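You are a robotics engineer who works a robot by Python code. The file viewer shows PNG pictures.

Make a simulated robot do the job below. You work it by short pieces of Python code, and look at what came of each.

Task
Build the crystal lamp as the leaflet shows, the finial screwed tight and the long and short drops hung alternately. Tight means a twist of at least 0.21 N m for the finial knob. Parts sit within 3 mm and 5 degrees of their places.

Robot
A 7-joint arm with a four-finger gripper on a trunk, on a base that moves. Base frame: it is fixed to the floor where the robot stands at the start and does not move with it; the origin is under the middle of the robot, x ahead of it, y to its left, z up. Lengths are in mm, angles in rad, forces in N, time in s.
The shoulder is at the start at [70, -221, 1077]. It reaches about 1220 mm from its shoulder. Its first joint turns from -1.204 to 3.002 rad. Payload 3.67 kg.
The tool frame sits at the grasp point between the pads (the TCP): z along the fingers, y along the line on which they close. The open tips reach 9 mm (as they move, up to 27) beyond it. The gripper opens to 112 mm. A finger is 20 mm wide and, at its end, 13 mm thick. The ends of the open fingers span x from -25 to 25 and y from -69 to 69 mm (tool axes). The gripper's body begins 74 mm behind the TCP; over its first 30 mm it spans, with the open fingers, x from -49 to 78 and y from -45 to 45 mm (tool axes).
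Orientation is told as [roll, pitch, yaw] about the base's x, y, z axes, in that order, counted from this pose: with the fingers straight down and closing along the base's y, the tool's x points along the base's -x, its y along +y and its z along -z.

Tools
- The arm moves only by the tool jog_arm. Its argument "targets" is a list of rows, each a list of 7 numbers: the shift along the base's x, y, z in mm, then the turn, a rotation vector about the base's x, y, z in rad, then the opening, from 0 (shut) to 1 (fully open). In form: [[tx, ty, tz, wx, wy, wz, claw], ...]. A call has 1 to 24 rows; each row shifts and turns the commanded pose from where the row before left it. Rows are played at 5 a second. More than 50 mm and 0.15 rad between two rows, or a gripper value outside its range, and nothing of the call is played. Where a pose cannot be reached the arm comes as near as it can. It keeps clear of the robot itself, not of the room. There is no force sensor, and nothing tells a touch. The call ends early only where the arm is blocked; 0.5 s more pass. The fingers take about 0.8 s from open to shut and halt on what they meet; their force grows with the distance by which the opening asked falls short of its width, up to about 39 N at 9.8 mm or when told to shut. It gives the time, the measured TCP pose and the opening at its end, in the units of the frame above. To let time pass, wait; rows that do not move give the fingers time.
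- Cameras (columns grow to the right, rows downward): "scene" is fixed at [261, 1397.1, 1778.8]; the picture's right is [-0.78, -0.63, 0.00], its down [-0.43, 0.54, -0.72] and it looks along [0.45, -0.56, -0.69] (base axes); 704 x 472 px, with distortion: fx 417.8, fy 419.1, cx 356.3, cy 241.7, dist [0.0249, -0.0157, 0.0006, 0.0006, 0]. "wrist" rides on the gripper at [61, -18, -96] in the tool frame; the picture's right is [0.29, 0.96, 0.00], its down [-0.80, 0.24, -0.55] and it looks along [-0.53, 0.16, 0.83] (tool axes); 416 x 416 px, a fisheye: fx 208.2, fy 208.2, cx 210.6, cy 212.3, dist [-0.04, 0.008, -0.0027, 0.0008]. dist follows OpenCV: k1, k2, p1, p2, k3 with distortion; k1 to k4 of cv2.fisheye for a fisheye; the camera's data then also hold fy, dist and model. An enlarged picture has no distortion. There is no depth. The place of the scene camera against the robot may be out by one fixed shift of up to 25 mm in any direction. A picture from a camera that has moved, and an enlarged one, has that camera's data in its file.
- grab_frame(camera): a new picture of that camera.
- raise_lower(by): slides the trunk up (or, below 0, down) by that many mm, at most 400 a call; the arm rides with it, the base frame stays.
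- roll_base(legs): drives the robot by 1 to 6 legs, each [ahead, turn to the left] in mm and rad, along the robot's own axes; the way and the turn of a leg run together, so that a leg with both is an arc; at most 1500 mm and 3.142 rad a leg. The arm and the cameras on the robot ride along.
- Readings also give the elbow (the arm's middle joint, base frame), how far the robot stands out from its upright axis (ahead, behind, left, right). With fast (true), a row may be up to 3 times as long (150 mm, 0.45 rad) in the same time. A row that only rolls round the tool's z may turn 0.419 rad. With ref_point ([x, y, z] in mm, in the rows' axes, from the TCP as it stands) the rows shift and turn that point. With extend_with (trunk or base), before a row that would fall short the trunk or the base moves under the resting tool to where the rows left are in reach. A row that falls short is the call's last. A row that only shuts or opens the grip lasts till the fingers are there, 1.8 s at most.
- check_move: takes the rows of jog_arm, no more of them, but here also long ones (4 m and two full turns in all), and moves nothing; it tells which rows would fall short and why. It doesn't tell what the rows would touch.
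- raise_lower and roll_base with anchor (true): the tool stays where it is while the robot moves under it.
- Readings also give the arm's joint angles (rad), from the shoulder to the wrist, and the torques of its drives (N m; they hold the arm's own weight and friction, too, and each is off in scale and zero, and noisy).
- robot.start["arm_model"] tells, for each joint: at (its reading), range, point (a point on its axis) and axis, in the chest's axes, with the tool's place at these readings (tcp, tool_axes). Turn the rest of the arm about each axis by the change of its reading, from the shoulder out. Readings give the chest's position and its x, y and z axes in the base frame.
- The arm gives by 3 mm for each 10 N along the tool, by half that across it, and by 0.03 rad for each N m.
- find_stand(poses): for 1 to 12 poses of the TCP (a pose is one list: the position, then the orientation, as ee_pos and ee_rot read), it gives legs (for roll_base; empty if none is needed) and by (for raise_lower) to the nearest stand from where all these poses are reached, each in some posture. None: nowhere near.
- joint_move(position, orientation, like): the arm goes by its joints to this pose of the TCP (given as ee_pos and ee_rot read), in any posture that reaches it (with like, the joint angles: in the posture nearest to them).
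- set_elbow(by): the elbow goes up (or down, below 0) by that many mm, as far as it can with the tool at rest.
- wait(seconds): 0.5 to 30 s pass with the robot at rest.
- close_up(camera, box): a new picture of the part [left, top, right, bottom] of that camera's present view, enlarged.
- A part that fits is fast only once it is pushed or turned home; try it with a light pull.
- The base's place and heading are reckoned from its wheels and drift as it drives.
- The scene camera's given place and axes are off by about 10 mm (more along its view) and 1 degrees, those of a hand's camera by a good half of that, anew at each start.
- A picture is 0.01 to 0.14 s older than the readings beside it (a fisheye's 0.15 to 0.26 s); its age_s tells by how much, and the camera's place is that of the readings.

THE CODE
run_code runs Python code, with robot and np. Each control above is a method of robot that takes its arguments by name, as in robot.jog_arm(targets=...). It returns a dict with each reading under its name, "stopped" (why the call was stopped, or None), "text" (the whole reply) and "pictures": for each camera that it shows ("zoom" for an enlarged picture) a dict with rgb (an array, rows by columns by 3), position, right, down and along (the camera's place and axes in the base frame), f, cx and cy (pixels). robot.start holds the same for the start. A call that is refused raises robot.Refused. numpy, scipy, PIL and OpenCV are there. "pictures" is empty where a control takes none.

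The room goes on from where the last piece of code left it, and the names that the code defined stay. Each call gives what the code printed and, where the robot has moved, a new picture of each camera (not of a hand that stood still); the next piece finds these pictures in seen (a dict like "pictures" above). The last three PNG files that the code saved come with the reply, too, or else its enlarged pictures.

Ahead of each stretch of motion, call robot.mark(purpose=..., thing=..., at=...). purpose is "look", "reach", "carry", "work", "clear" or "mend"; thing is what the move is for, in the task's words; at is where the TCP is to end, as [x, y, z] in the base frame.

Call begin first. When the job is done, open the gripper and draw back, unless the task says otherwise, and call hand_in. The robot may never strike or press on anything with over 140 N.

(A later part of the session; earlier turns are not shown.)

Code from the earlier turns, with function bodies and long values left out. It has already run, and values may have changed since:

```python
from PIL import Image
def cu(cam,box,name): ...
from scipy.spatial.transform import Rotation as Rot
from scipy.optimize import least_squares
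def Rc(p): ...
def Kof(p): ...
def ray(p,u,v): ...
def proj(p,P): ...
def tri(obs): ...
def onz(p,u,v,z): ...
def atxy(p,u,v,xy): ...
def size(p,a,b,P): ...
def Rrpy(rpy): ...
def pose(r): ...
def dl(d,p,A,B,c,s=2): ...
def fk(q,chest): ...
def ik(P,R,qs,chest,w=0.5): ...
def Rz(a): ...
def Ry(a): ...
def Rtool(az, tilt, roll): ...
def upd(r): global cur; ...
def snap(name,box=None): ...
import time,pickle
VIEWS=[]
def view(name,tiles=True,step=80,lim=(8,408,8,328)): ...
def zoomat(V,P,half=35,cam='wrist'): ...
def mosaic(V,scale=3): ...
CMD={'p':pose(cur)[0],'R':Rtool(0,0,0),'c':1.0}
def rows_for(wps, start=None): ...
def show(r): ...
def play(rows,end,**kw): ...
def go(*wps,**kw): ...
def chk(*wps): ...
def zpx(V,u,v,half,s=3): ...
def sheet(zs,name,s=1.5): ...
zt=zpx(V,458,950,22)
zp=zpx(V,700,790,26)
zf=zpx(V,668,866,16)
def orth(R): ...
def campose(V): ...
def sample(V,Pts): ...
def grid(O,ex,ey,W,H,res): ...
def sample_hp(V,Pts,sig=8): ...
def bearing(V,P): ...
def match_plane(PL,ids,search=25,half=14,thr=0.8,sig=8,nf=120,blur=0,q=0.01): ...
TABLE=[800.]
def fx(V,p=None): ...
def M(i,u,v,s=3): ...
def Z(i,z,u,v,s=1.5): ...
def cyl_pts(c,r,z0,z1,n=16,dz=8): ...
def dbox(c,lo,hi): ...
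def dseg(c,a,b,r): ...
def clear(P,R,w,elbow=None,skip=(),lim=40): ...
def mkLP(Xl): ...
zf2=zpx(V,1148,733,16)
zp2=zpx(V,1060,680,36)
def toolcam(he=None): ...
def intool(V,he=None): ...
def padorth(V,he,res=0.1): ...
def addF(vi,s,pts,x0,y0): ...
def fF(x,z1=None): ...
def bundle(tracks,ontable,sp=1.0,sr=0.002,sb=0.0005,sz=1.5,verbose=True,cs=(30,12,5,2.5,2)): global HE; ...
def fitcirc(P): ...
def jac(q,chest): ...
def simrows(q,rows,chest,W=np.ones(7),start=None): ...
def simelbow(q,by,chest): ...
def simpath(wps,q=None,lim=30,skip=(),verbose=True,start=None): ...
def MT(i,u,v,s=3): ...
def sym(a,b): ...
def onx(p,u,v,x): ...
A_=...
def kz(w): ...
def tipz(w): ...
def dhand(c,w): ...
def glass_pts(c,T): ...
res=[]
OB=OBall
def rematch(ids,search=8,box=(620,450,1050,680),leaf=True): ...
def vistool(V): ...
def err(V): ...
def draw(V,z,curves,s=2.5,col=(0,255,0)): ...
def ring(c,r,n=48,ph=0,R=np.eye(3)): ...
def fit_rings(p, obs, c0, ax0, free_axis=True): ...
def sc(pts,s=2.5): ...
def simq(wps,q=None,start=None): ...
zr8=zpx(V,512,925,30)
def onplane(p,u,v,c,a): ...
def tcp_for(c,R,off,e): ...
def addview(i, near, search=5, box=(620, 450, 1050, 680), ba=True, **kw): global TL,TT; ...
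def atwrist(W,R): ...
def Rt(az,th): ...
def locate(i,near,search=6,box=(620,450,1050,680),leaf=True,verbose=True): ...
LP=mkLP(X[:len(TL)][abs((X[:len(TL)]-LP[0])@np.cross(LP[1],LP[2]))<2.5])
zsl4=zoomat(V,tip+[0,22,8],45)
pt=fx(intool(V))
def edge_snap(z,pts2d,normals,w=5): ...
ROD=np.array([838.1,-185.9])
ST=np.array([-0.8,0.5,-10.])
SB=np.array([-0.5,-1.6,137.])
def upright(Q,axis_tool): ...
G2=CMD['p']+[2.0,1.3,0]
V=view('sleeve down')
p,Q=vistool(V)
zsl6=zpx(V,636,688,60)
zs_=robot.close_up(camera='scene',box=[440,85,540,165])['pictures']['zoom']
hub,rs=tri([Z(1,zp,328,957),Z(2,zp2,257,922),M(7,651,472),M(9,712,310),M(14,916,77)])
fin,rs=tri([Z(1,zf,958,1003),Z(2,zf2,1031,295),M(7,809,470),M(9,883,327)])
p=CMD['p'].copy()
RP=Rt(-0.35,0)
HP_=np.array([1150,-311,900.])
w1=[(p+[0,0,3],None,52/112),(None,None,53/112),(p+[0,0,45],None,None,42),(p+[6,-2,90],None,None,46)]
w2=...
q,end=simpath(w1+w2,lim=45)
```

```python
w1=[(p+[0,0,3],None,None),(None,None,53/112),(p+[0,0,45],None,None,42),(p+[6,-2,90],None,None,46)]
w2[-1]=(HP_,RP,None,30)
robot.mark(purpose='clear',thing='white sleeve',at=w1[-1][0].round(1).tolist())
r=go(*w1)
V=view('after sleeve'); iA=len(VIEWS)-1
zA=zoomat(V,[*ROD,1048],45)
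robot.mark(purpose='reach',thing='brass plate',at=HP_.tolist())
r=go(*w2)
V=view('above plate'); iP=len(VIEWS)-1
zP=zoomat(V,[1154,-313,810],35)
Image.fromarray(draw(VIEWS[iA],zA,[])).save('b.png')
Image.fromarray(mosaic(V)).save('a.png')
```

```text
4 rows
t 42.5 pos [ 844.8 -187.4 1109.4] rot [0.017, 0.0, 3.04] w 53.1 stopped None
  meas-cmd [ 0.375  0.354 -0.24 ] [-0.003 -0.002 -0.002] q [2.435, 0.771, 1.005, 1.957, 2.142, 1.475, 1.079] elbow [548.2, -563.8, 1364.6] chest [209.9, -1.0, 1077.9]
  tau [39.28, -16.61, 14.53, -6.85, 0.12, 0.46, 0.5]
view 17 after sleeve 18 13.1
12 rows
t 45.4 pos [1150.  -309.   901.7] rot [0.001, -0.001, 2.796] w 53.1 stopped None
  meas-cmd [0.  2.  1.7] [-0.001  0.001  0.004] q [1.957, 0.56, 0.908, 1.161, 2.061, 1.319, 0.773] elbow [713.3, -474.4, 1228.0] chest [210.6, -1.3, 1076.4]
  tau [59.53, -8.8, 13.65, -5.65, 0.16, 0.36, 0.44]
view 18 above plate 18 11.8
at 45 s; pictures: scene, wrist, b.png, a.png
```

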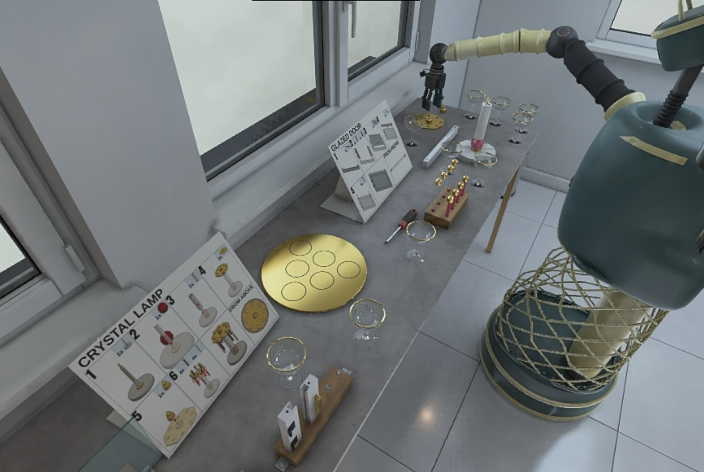

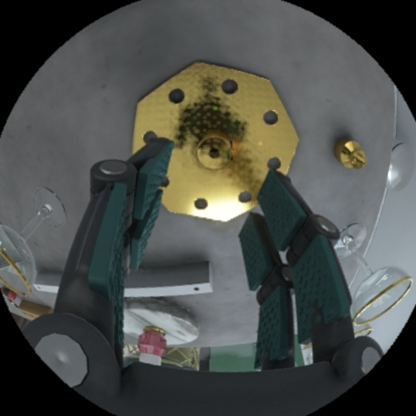

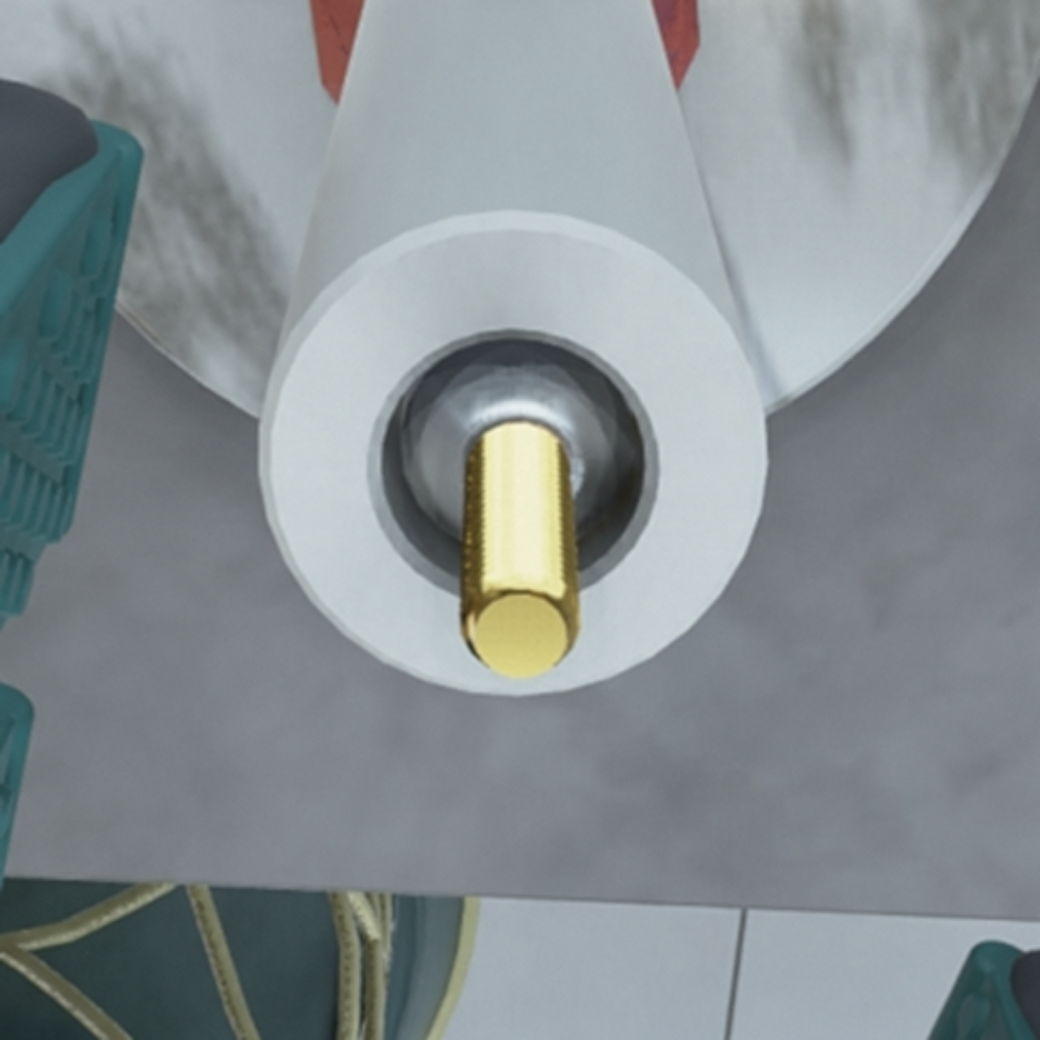

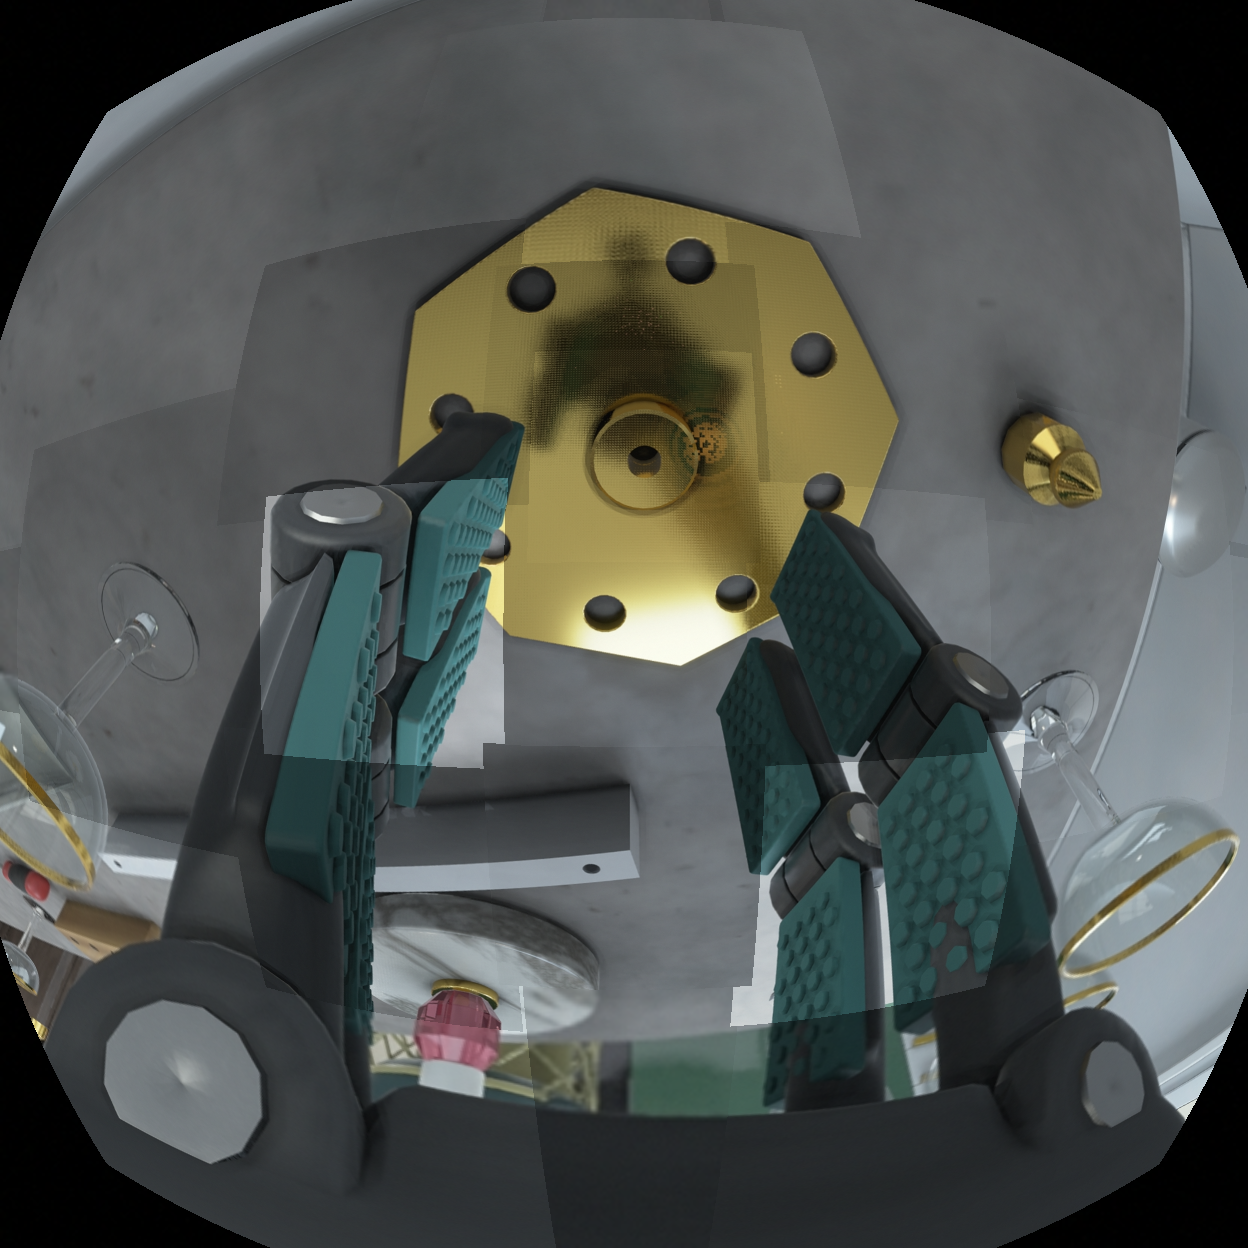

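```python
zfin=zpx(V,1052,460,26)
t0=time.time()
ids=[0,1,2,3,4,5,7,8,9,11,12,14,15,17,18]
for k in (9,):
    VIEWS[k].pop('fit',None)
TL,_=match_plane(LP,[0,1,2,3,7,8,12,14],search=5,nf=100)
TP=((620,450,TABLE[0]),(0,-1,0),(1,0,0),1050,730,0.7)
TT,ims=match_plane(TP,ids,search=5,half=18,thr=0.72,sig=8,nf=900,blur=1.3,q=1e-6)
print(len(TL),len(TT),sum(len(t) for t in TT),time.time()-t0)
```

```text
99 1522 6292 309.7288374900818
at 45 s; pictures: 450_zoom.png
```

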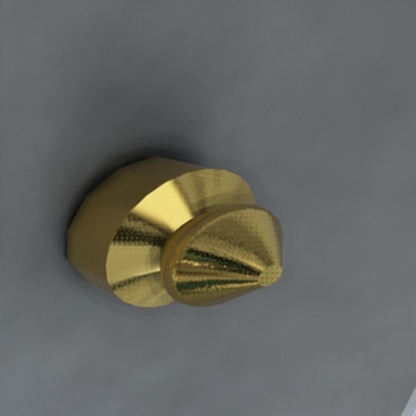

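```python
def bM(i,u,v,s=3):
    p=dict(VIEWS[i]['w']);p['right'],p['down'],p['along']=np.eye(3);return ray(p,(u+.5)/s-.5,(v+.5)/s-.5)[1]
def bZ(z,u,v,s):
    p=dict(z);p['right'],p['down'],p['along']=np.eye(3);return ray(p,((u%(416*s))+.5)/s-.5,((v%(416*s))+.5)/s-.5)[1]
TM=[{1:bZ(zp,328,957,1.5),2:bZ(zp2,257,922,1.5),7:bM(7,651,472),9:bM(9,712,310),14:bM(14,916,77),18:bM(18,644,461)},
{1:bZ(zf,958,1003,1.5),2:bZ(zf2,1031,295,1.5),7:bM(7,809,470),9:bM(9,883,327)},
{1:bM(1,643,486),2:bM(2,449,826),7:bM(7,178,712),9:bM(9,112,543),12:bM(12,978,536),14:bM(14,417,194),18:bM(18,118,863)},
{1:bM(1,586,802),9:bM(9,718,468),12:bM(12,1189,715),14:bM(14,859,217),18:bM(18,591,868)},
{7:bM(7,580,461),9:bM(9,630,297),14:bM(14,853,41),18:bM(18,451,414)},
{7:bM(7,686,535),9:bM(9,756,377),14:bM(14,932,139),18:bM(18,736,593)},
{1:bZ(zt,966,461,1.5),7:bZ(zr8,624,686,2.5),14:bZ(zsl4,695,572,2.5),17:bZ(zA,519,635,2.5)}]
t0=time.time()
X,en,ti=bundle(TL+TT+TM,[0]*len(TL)+[1]*len(TT)+[0]*len(TM),sz=1.5,cs=(12,5,2.5,2))
n0=len(TL)+len(TT)
for k in range(len(TM)): print(X[n0+k],en[ti==n0+k].round(1))
print(time.time()-t0)
Image.fromarray(draw(V,zP,[])).save('a.png');Image.fromarray(draw(V,zfin,[])).save('b.png')
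```

```text
cam in tool [ 54.444 -17.031 -81.148] [2.041 4.458 0.101] sd [0.076 0.281 0.433] [0.574 0.549 0.878] table 800.45 0.53
inl 6196 of 6728 median 0.72 table inl 1174
0 after drive [ 3.34 -0.14 -1.63] [-0.4  5.   0.5] 287
1 way1 [-1.81  0.28  0.18] [ 1.6 -1.1  5.9] 792
2 above bead [ 0.17 -1.   -0.5 ] [3.5 2.9 1.1] 412
3 near bead [ 0.07 -0.42  1.04] [-2.   2.3 -1.2] 319
4 bead gripped [ 0.88  0.38 -1.08] [ 1.7  0.1 -0.5] 134
5 round bead [-1.26 -0.53  0.31] [-0.2  3.2 -1.3] 125
7 bead by rod [-1.01  1.04 -0.64] [ 0.5 -0.7  0.4] 409
8 bead on tip [-0.38 -1.   -0.79] [ 0.5 -0.1  0.8] 462
9 bead half down [ 1.09 -0.47  5.83] [-1.6  3.6  1.3] 57
11 after bead [-1.26 -0.15 -1.36] [ -1.7 -13.   -0.9] 372
12 above sleeve [ 0.56  1.65 -1.6 ] [-3.9  3.8 -0.1] 400
14 sleeve by rod [0.14 1.2  0.49] [-0.  -0.3 -0.6] 851
15 sleeve on tip [-0.48 -0.95 -0.01] [-0.9  0.4 -1.3] 763
17 after sleeve [-0.78  0.29  0.4 ] [ 1.2 -0.7  0.9] 613
18 above plate [ 0.69 -0.19 -0.55] [ 1.2  6.2 -1. ] 200
[1154.449 -312.274  817.114] [0.3 0.2 2.  4.1 5.6 1.9]
[1155.506 -449.01   840.695] [1.1 0.8 8.2 7.3]
[950.984  36.027 835.745] [1.8 0.6 1.6 1.4 1.9 1.7 0.8]
[ 997.826 -283.932  836.176] [1.3 1.1 2.7 0.9 1.8]
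[1170.429 -257.017  803.925] [0.8 3.2 1.7 9.4]
[1103.944 -340.622  804.625] [1.7 3.4 1.2 4.4]
[ 838.484 -185.971 1061.466] [1.2 3.8 1.2 0.5]
8.415905714035034
at 45 s; pictures: a.png, b.png
```

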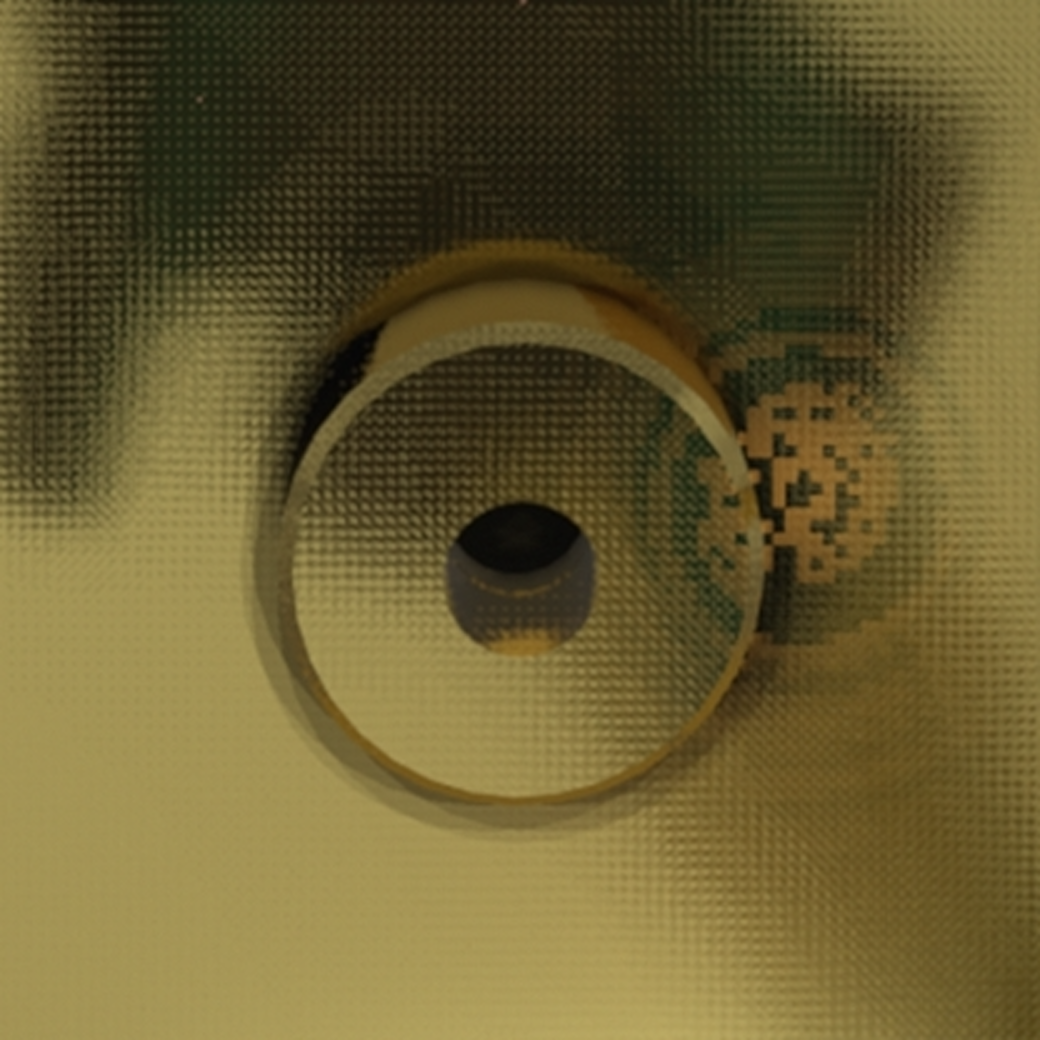

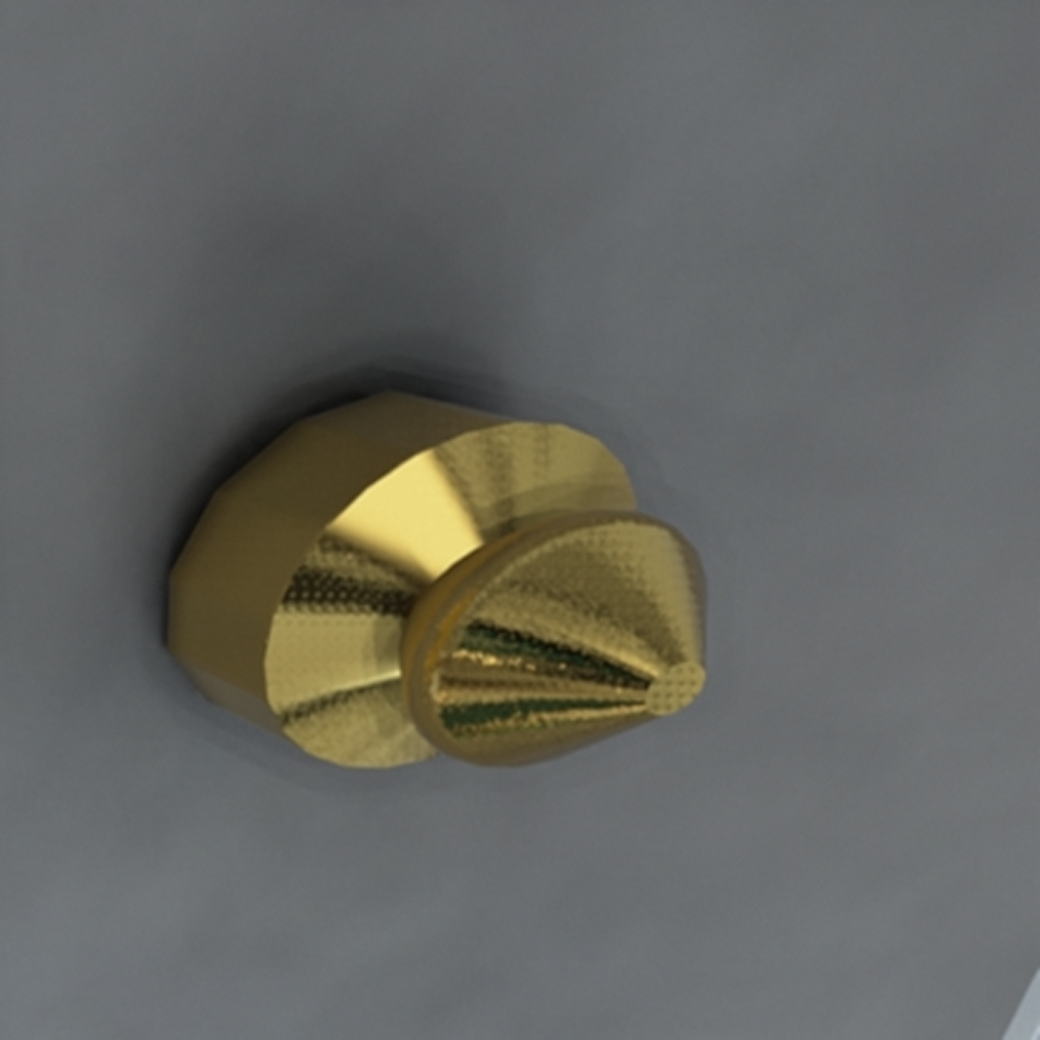

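```python
e,er=err(V); p,Q=vistool(V)
hz=817.1
print('bore',fitcirc([onz(*Z(iP,zP,u,v,2.5),hz) for u,v in [(445,578),(521,502),(596,576),(521,655),(468,523),(574,523),(575,632),(467,633)]])[:2])
print('hub top face',fitcirc([onz(*Z(iP,zP,u,v,2.5),hz) for u,v in [(292,570),(520,343),(748,560),(520,797),(360,410),(685,410),(685,730),(358,732)]])[:2])
print('hub base',[np.linalg.norm(onz(*Z(iP,zP,520,280,2.5),z)[:2]-[1154.4,-312.3]) for z in (803,804,805,806)])
print('bore bottom',[np.linalg.norm(onz(*Z(iP,zP,519,574,2.5),z)[:2]-[1154.4,-312.3]) for z in (800,801,802)])
hp=[(531,289),(690,261),(813,354),(823,492),(736,593),(604,612),(451,414)]
for z in (803.5,804.5,805.5):
    H_=np.array([onz(*M(iP,u,v),z) for u,v in hp]); c,rr,rs=fitcirc(H_); print(z,c,rr,rs.std().round(2),np.degrees(np.arctan2(*(H_[:,:2]-c).T[::-1])).round(1))
print('hole dia',np.linalg.norm(onz(*M(iP,666,261),804.5)-onz(*M(iP,715,261),804.5)),np.linalg.norm(onz(*M(iP,690,238),804.5)-onz(*M(iP,690,284),804.5)))
cp=[(594,187),(811,241),(899,419),(681,665),(510,635),(416,310)]
print('corners',fitcirc([onz(*M(iP,u,v),804.5) for u,v in cp]))
fin,rs=tri([Z(1,zf,958,1003),Z(2,zf2,1031,295),Z(iP,zfin,675,688,2.5)]);print('finial tip',fin,rs)
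sh=[(265,660),(272,610),(300,560),(335,515),(380,475),(435,447),(480,428),(530,421),(575,428),(610,450),(630,480),(283,725),(320,757),(375,769),(420,762)]
for z in (813,815,817): print(z,fitcirc([onz(*Z(iP,zfin,u,v,2.5),z) for u,v in sh])[:2])
print('foot',[onz(*Z(iP,zfin,u,v,2.5),800.5)[:2]-fin[:2] for u,v in [(393,390),(300,420),(220,490),(170,575),(168,650),(210,700)]])
print('bulb',[fitcirc([onz(*Z(iP,zfin,u,v,2.5),z) for u,v in [(402,650),(425,590),(480,545),(560,513),(620,508),(680,530),(705,580),(420,725),(470,762)]])[:2] for z in (825,828,831)])
```

```text
vis-cmd [-0.554  2.166  1.817] [0.522 7.811 3.812]
bore (array([1154.219, -312.393]), np.float64(4.692955518495389))
hub top face (array([1154.119, -312.4  ]), np.float64(14.021010849382161))
hub base [np.float64(14.239525074407272), np.float64(14.452639931777568), np.float64(14.66579566397476), np.float64(14.878990514286295)]
bore bottom [np.float64(5.259612889513331), np.float64(4.942166077526076), np.float64(4.624719366411869)]
803.5 [1153.889 -312.267] 58.35521699693898 0.15 [  29.3  -15.6  -60.4 -105.2 -150.5  164.5   74.1]
804.5 [1154.186 -312.261] 58.02924015641927 0.15 [  29.3  -15.6  -60.4 -105.2 -150.5  164.5   74.1]
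805.5 [1154.483 -312.256] 57.703263315898646 0.15 [  29.3  -15.6  -60.4 -105.2 -150.5  164.5   74.1]
hole dia 13.435486099141016 13.716431891979743
corners (array([1154.24 , -312.637]), np.float64(79.98367745982392), array([-0.074,  0.286, -0.174, -0.08 ,  0.168, -0.126]))
finial tip [1155.882 -449.818  840.016] [0.24, 0.41, 0.39]
813 (array([1155.183, -451.672]), np.float64(14.761367120426051))
815 (array([1155.795, -450.016]), np.float64(14.587208599998613))
817 (array([1156.407, -448.361]), np.float64(14.41305007952887))
foot [array([14.53 ,  0.312]), array([12.452,  7.609]), array([ 6.812, 12.631]), array([-0.572, 14.601]), array([-7.605, 12.408]), array([-12.691,   6.701])]
bulb [(array([1155.862, -450.747]), np.float64(10.807560788626855)), (array([1156.837, -448.091]), np.float64(10.601723987331825)), (array([1157.813, -445.436]), np.float64(10.395887186000358))]
at 45 s; pictures: none, as the robot has not moved
```

```python
PL=np.array([1154.2,-312.35,804.5])
RP2=Rot.from_rotvec(-er*[0.6,0.6,0]).as_matrix()@RP
G=PL+[0,0,28.3]-e*[0.5,0.7,0.5]
robot.mark(purpose='reach',thing='brass plate',at=G.round(1).tolist())
r=go((G+[0,0,30],RP2,44/112,22),(G+[0,0,8],None,None,12),(G,None,None,8))
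V=view('round hub'); i_=len(VIEWS)-1
zh=zoomat(V,PL+[0,0,8],50)
locate(i_,[18,7,14,2],leaf=False,box=(900,-100,550,450))
e,er=err(V); p,Q=vistool(V); print('hub top in tool',(PL+[0,0,12.6]-p)@Q)
Image.fromarray(draw(V,zh,[ring(PL+[0,0,12.6],14),ring(PL+[0,0,12.6],4.7),ring(PL,15)])).save('a.png')
```

```text
5 rows
t 46.8 pos [1155.  -312.3  833.3] rot [0.001, 0.001, 2.796] w 44.6 stopped None
  meas-cmd [0.523 1.566 1.409] [-0.001  0.004  0.004] q [1.88, 0.555, 0.895, 1.148, 2.039, 1.243, 0.771] elbow [721.6, -472.1, 1195.8] chest [210.7, -1.2, 1076.4]
  tau [59.84, -6.84, 13.83, -5.76, 0.16, 0.33, 0.41]
view 19 round hub 18 13.0
locate 19 n 140 inl 101 d [-0.51 -0.04 -0.97] [0.5 2.  0.4] sd [0.09 0.12 0.06] [0.5 0.7 0.3]
vis-cmd [-0.568  1.995  0.167] [-0.363  6.618  5.052]
hub top in tool [ 0.459  0.333 14.958]
at 47 s; pictures: scene, wrist, a.png
```

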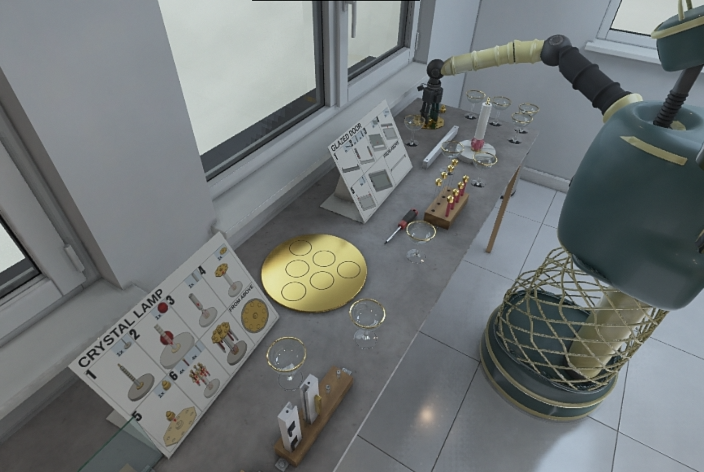

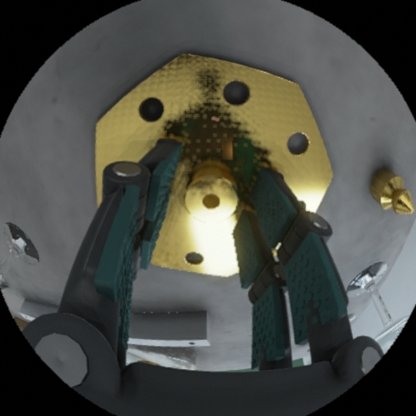

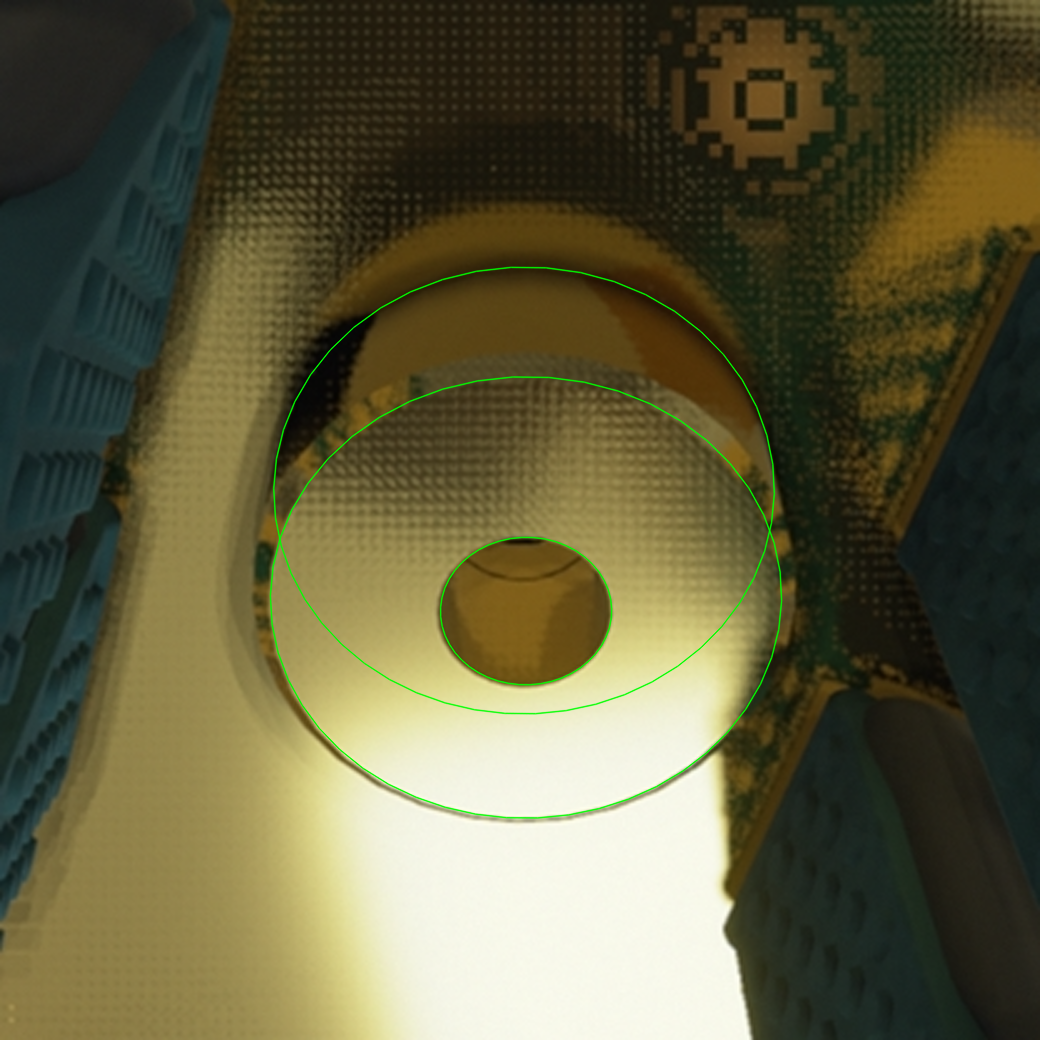

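```python
p0_=CMD['p'].copy()
r=go((None,None,35/112),(None,None,28/112),(None,None,21/112))
robot.mark(purpose='carry',thing='brass plate',at=(p0_+[0,0,30]).round(1).tolist())
r=go((p0_+[0,0,8],None,None,8),(p0_+[0,0,30],None,None,22))
V=view('plate lifted'); i_=len(VIEWS)-1
zh=zpx(V,632,590,50)
Image.fromarray(mosaic(V)).save('a.png')
```

```text
3 rows
t 47.8 pos [1155.  -312.2  832.8] rot [0.0, -0.001, 2.796] w 27.8 stopped None
  meas-cmd [0.523 1.666 0.909] [0.001 0.006 0.004] q [1.878, 0.555, 0.897, 1.145, 2.042, 1.244, 0.768] elbow [723.3, -471.3, 1194.5] chest [210.7, -1.2, 1076.4]
  tau [60.42, -8.16, 14.0, -5.82, 0.25, 0.26, 0.41]
2 rows
t 48.7 pos [1156.4 -314.3  863.4] rot [0.0, -0.001, 2.796] w 27.8 stopped None
  meas-cmd [ 1.923 -0.434  1.509] [0.001 0.006 0.004] q [1.909, 0.557, 0.904, 1.141, 2.051, 1.279, 0.761] elbow [716.9, -471.4, 1207.7] chest [211.0, -1.3, 1076.3]
  tau [62.7, -8.7, 14.84, -6.32, 0.25, 0.47, 0.39]
view 20 plate lifted 18 13.8
at 49 s; pictures: scene, wrist, a.png
```

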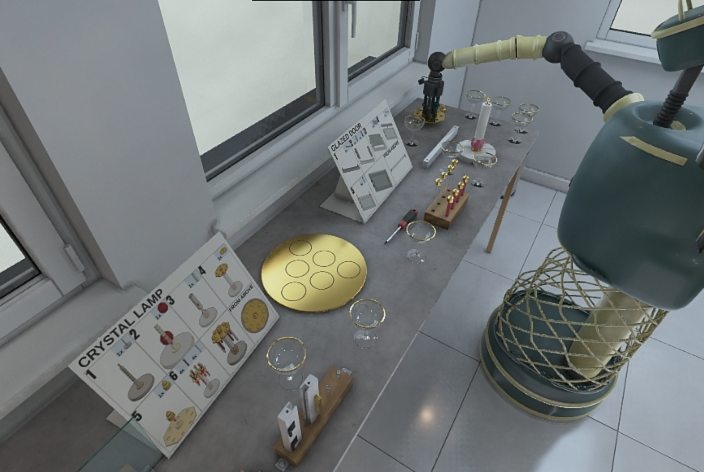

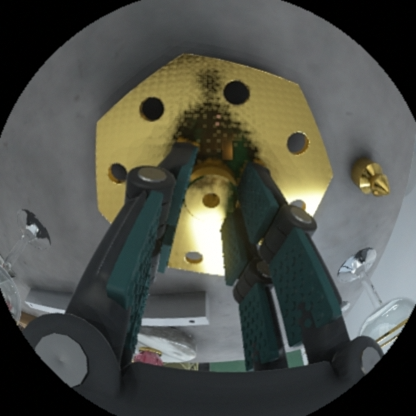

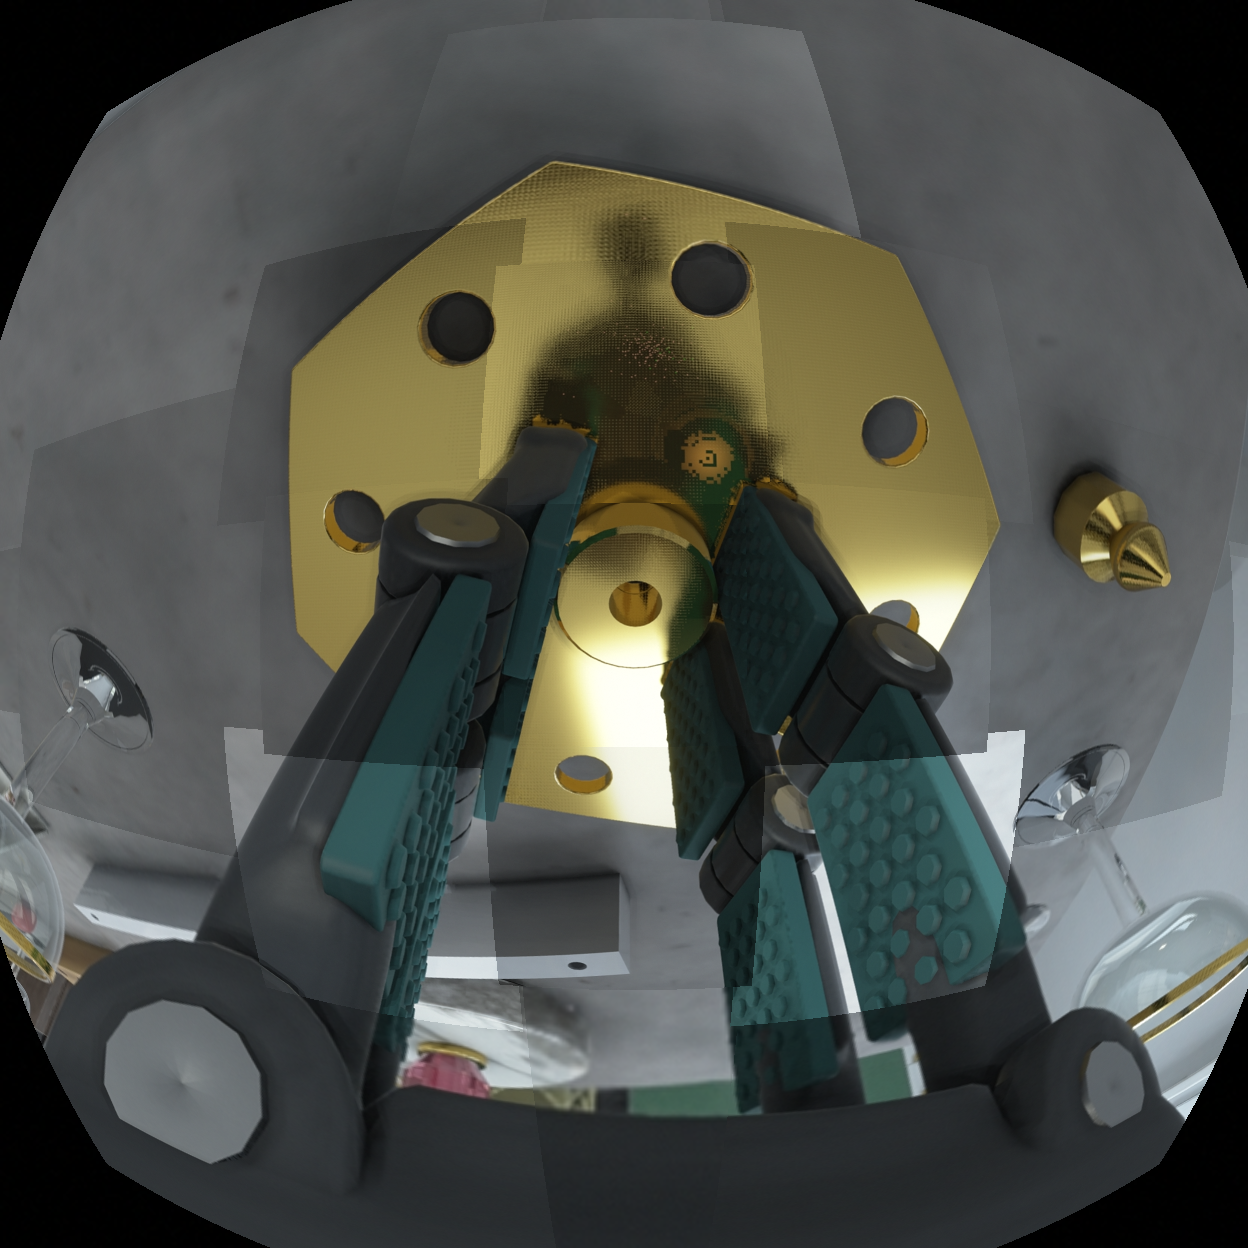

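```python
pv=[(462,600),(466,555),(484,515),(512,475),(548,447),(580,434),(615,431),(665,443),(700,468),(720,505),(726,545),(500,688),(472,650)]
Pp=np.array([onz(*Z(7,zr8,u,v,2.5),1029) for u,v in pv]);c=fitcirc(Pp)[0];print(np.degrees(np.arctan2(*(Pp[:,:2]-c).T[::-1])).round())
ROD=np.array([838.45,-186.0]); TIPZ=1061.5
p=CMD['p'].copy()
H=np.r_[ROD-[1,0.5],TIPZ+31.5+11]
wps=[(p+[-8,3,42],None,None,45),([1095,-290,1000],None,None,42),([1000,-250,1095],None,None,42),([940,-226,1116],None,None,42),(H+[22,-9,8],None,None,42),(H,None,None,13)]
simpath(wps,lim=45);chk(*wps)
robot.mark(purpose='carry',thing='brass plate',at=H.round(1).tolist())
r=go(*wps)
V=view('plate over tip'); i_=len(VIEWS)-1
zh=zpx(V,632,590,50)
zs_=robot.close_up(camera='scene',box=[450,60,530,130])['pictures']['zoom']
Image.fromarray(zs_['rgb']).save('b.png')
Image.fromarray(mosaic(V)).save('a.png')
```

```text
[ 93.  76.  59.  40.  22.   7.  -8. -31. -50. -68. -84. 133. 113.]
15 rows; end q [2.47 0.77 0.96 1.97 2.16 1.44 1.31] elbow [ 542. -564. 1371.] min margin [0.5  0.97 1.6  0.54 0.7  0.52 1.69] {('rod', 'finger'): (17.0, [837.0, -186.0, 1104.0]), ('sleeve', 'finger'): (44.7, [837.0, -186.0, 1104.0])}
15 rows every row is in reach
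15 rows
t 52.1 pos [ 839.4 -187.  1102.8] rot [-0.001, 0.004, 2.794] w 27.8 stopped None
  meas-cmd [ 1.95 -0.5  -1.2 ] [-0.     0.001  0.002] q [2.457, 0.778, 0.974, 1.979, 2.147, 1.435, 1.321] elbow [541.7, -563.4, 1367.6] chest [209.7, -1.2, 1078.7]
  tau [39.65, -16.64, 15.32, -7.9, 0.26, 0.48, 0.4]
view 21 plate over tip 18 11.1
at 52 s; pictures: scene, wrist, b.png, a.png
```

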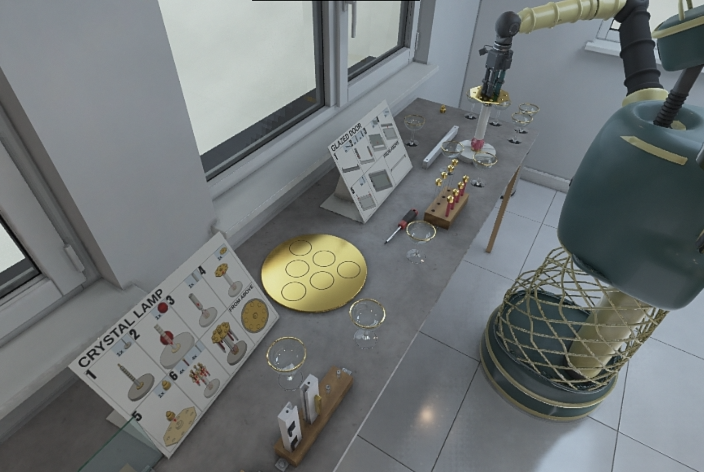

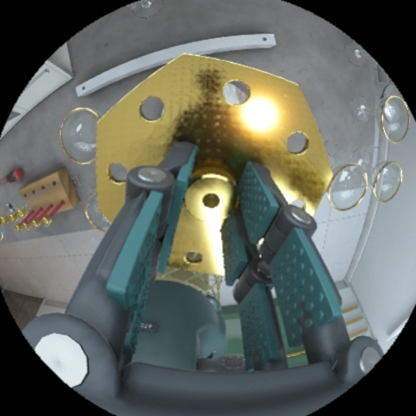

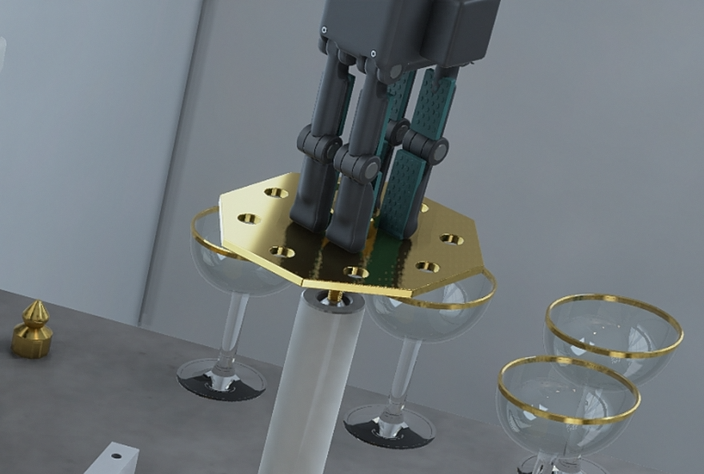

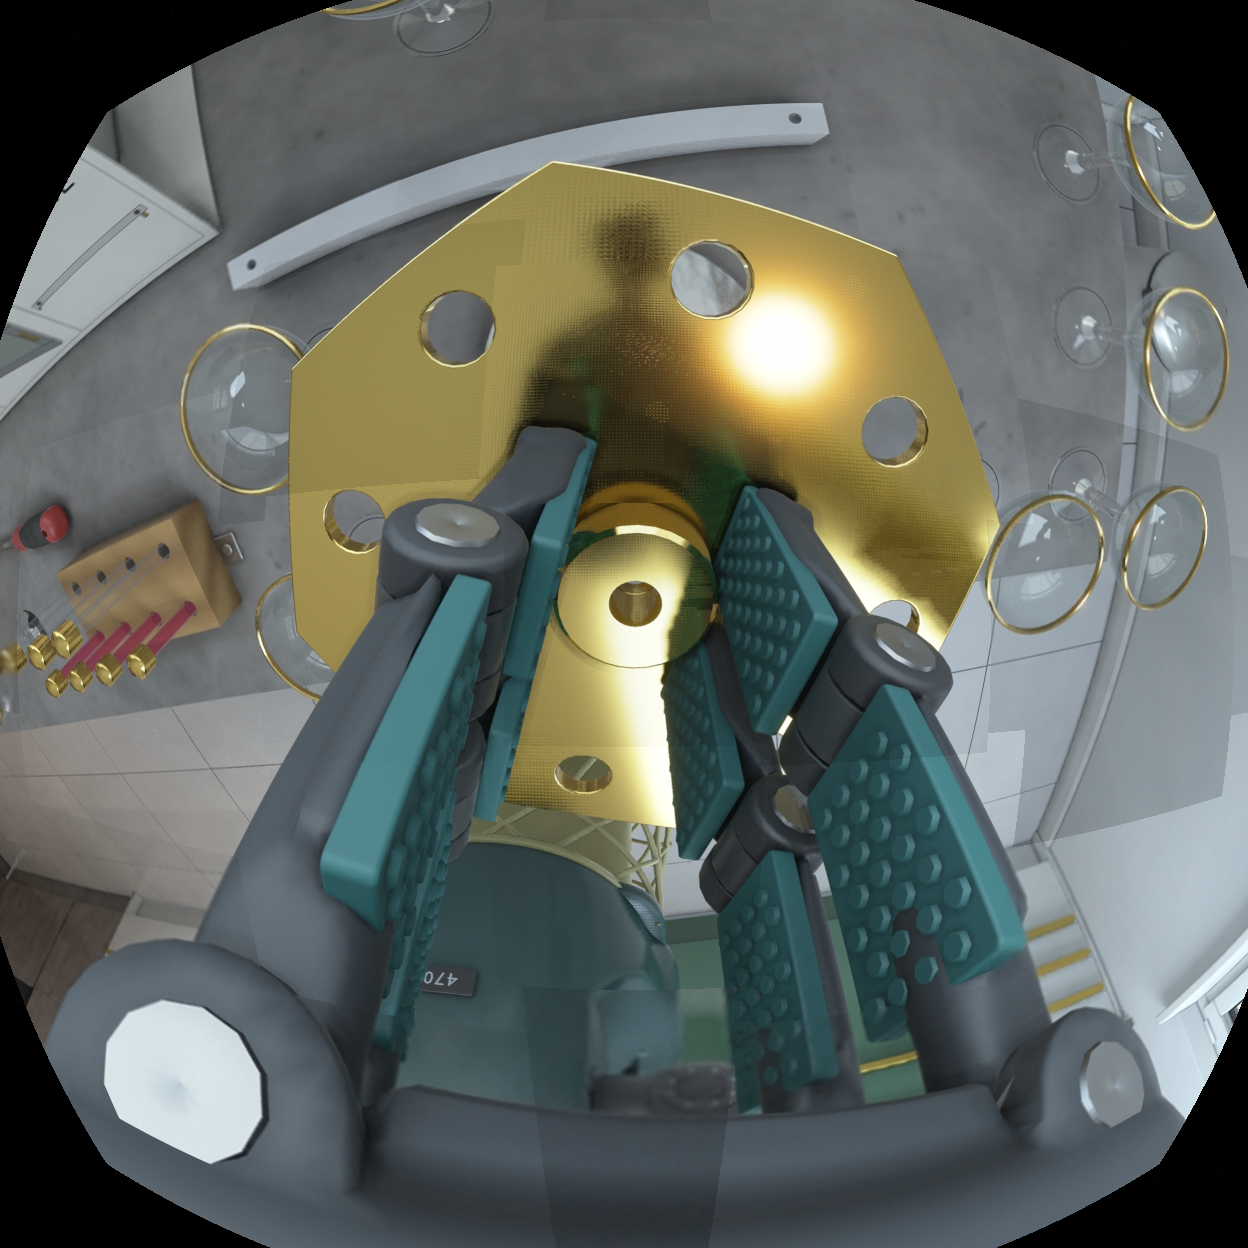

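```python
zpx(V,300,180,45);zpx(V,800,120,45);zpx(V,1000,330,45);zpx(V,150,480,45);zpx(V,560,80,45)
locate(i_,[17,15,14],leaf=True)
e,er=err(V); p,Q=vistool(V)
print('tip by view17',onz(*Z(17,zA,519,635,2.5),TIPZ), 'sleeve top by 17',fitcirc([onz(*Z(17,zA,u,v,2.5),1032.5) for u,v in [(368,462),(513,329),(659,462),(410,368),(617,368),(410,560),(617,560)]])[:2])
pt=fx(intool(V))
hp=[(457,328),(711,279),(895,431),(353,521),(583,774)]
def fitplate(pt,hp,extra,c0):
    def f(x):
        R=Rot.from_rotvec([x[3],x[4],0]).as_matrix()@Rz(x[5]); res=[]
        for k,uv in hp: res+=list(proj(pt,x[:3]+R@[58*np.cos(k*np.pi/4),58*np.sin(k*np.pi/4),0])[0]-uv)
        for P,uv in extra: res+=list(proj(pt,x[:3]+R@P)[0]-uv)
        return np.array(res)
    s=least_squares(f,c0,x_scale=[1,1,1,.01,.01,.01]); return s.x,s.fun
hs=sc(hp,3); A_=[onz(pt,*q_,27.5) for q_ in hs]; an=[np.arctan2(a_[1],a_[0]) for a_ in A_]; print(np.degrees(an))
ks=[int(round((a_-an[1])/(np.pi/4))) for a_ in an]
corn=[([80*np.cos((k+.5)*np.pi/4),80*np.sin((k+.5)*np.pi/4),0],q_) for k,q_ in zip((-1,0,1,-2,-3),sc([(553,162),(897,256),(999,524),(293,370),(298,633)],3))]
x,res=fitplate(pt,list(zip(ks,hs)),[([0,0,-12.6],sc([(635,603)],3)[0])],[0,0,27.5,0,0,an[1]]);print(x,res)
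x2,res=fitplate(pt,list(zip(ks,hs)),[([0,0,-12.6],sc([(635,603)],3)[0])]+corn,[0,0,27.5,0,0,an[1]]);print(x2,res)
Rp=Rot.from_rotvec([x[3],x[4],0]).as_matrix(); PBOT=x[:3]+Rp@[0,0,4]; print('bore bottom',p+Q@PBOT,'axis',Q@Rp[:,2])
print('bar holes',onz(*M(i_,251,264),835.75),onz(*M(i_,795,118),836.2))
```

```text
Traceback (most recent call last):
  File "code66", line 2, in <module>
    zpx(V,300,180,45);zpx(V,800,120,45);zpx(V,1000,330,45);zpx(V,150,480,45);zpx(V,560,80,45)
                      ~~~^^^^^^^^^^^^^^
  File "code13", line 5, in zpx
    z=robot.close_up(camera='wrist',box=[int(u-half),int(v-half),int(u+half),int(v+half)])['pictures']['zoom']; V['tiles'].append(z); return z
      ~~~~~~~~~~~~~~^^^^^^^^^^^^^^^^^^^^^^^^^^^^^^^^^^^^^^^^^^^^^^^^^^^^^^^^^^^^^^^^^^^^^^
Refused: -5 is not a number from 0 to 416
at 52 s; pictures: 520_zoom.png
```

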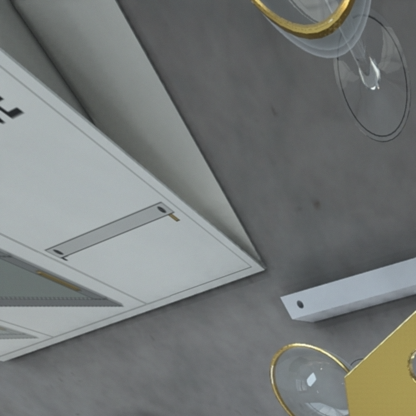

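```python
def zpx(V,u,v,half,s=3):
    u=np.clip(u/s,half,416-half);v=np.clip(v/s,half,416-half)
    z=robot.close_up(camera='wrist',box=[int(u-half),int(v-half),int(u+half),int(v+half)])['pictures']['zoom']; V['tiles'].append(z); return z
zpx(V,800,120,30);zpx(V,950,200,30);zpx(V,1030,330,30);zpx(V,150,480,30);zpx(V,560,80,30);zpx(V,350,150,30)
locate(i_,[17,15,14],leaf=True)
e,er=err(V); p,Q=vistool(V)
print('tip by view17',onz(*Z(17,zA,519,635,2.5),TIPZ), 'sleeve top by 17',fitcirc([onz(*Z(17,zA,u,v,2.5),1032.5) for u,v in [(368,462),(513,329),(659,462),(410,368),(617,368),(410,560),(617,560)]])[:2])
pt=fx(intool(V))
hp=[(457,328),(711,279),(895,431),(353,521),(583,774)]
def fitplate(pt,hp,extra,c0):
    def f(x):
        R=Rot.from_rotvec([x[3],x[4],0]).as_matrix()@Rz(x[5]); res=[]
        for k,uv in hp: res+=list(proj(pt,x[:3]+R@[58*np.cos(k*np.pi/4),58*np.sin(k*np.pi/4),0])[0]-uv)
        for P,uv in extra: res+=list(proj(pt,x[:3]+R@P)[0]-uv)
        return np.array(res)
    s=least_squares(f,c0,x_scale=[1,1,1,.01,.01,.01]); return s.x,s.fun
hs=sc(hp,3); A_=[onz(pt,*q_,27.5) for q_ in hs]; an=[np.arctan2(a_[1],a_[0]) for a_ in A_]; print(np.degrees(an))
ks=[int(round((a_-an[1])/(np.pi/4))) for a_ in an]
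corn=[([80*np.cos((k+.5)*np.pi/4),80*np.sin((k+.5)*np.pi/4),0],q_) for k,q_ in zip((-1,0,1,-2,-3),sc([(553,162),(897,256),(999,524),(293,370),(298,633)],3))]
x,res=fitplate(pt,list(zip(ks,hs)),[([0,0,-12.6],sc([(635,603)],3)[0])],[0,0,27.5,0,0,an[1]]);print(x,res)
x2,res=fitplate(pt,list(zip(ks,hs)),[([0,0,-12.6],sc([(635,603)],3)[0])]+corn,[0,0,27.5,0,0,an[1]]);print(x2,res)
Rp=Rot.from_rotvec([x[3],x[4],0]).as_matrix(); PBOT=x[:3]+Rp@[0,0,4]; print('bore bottom',p+Q@PBOT,'axis',Q@Rp[:,2])
print('bar holes',onz(*M(i_,251,264),835.75),onz(*M(i_,795,118),836.2))
Image.fromarray(draw(V,zh,[])).save('a.png')
```

```text
locate 21 n 277 inl 183 d [ 0.09 -1.37 -0.93] [ 0.  -2.9  0.7] sd [0.16 0.11 0.05] [0.2 0.4 0.1]
vis-cmd [ 2.177 -1.412 -1.635] [ 0.752 -1.813  3.791]
tip by view17 [ 838.472 -185.99  1061.5  ] sleeve top by 17 (array([ 838.032, -185.872]), np.float64(10.833537910339844))
[-48.405  -3.98   40.391 -93.311 175.808]
[ 0.719  0.115 27.846  0.002  0.001 -0.071] [-0.19  -0.213  0.077 -0.125 -0.255  0.083  0.281 -0.006  0.01   0.034  0.071  0.209]
[ 0.511  0.265 28.123  0.001  0.    -0.072] [ 0.064  0.216  0.031  0.291 -0.388  0.282  0.677  0.221  0.24   0.042  0.199  0.32  -0.029 -0.308 -0.345 -0.296  0.242 -0.057 -0.321 -0.409 -0.437
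 -0.425]
bore bottom [ 840.477 -188.242 1070.524] axis [ 0.008  0.002 -1.   ]
bar holes [951.283  36.437 835.75 ] [ 997.672 -284.221  836.2  ]
at 52 s; pictures: a.png
```

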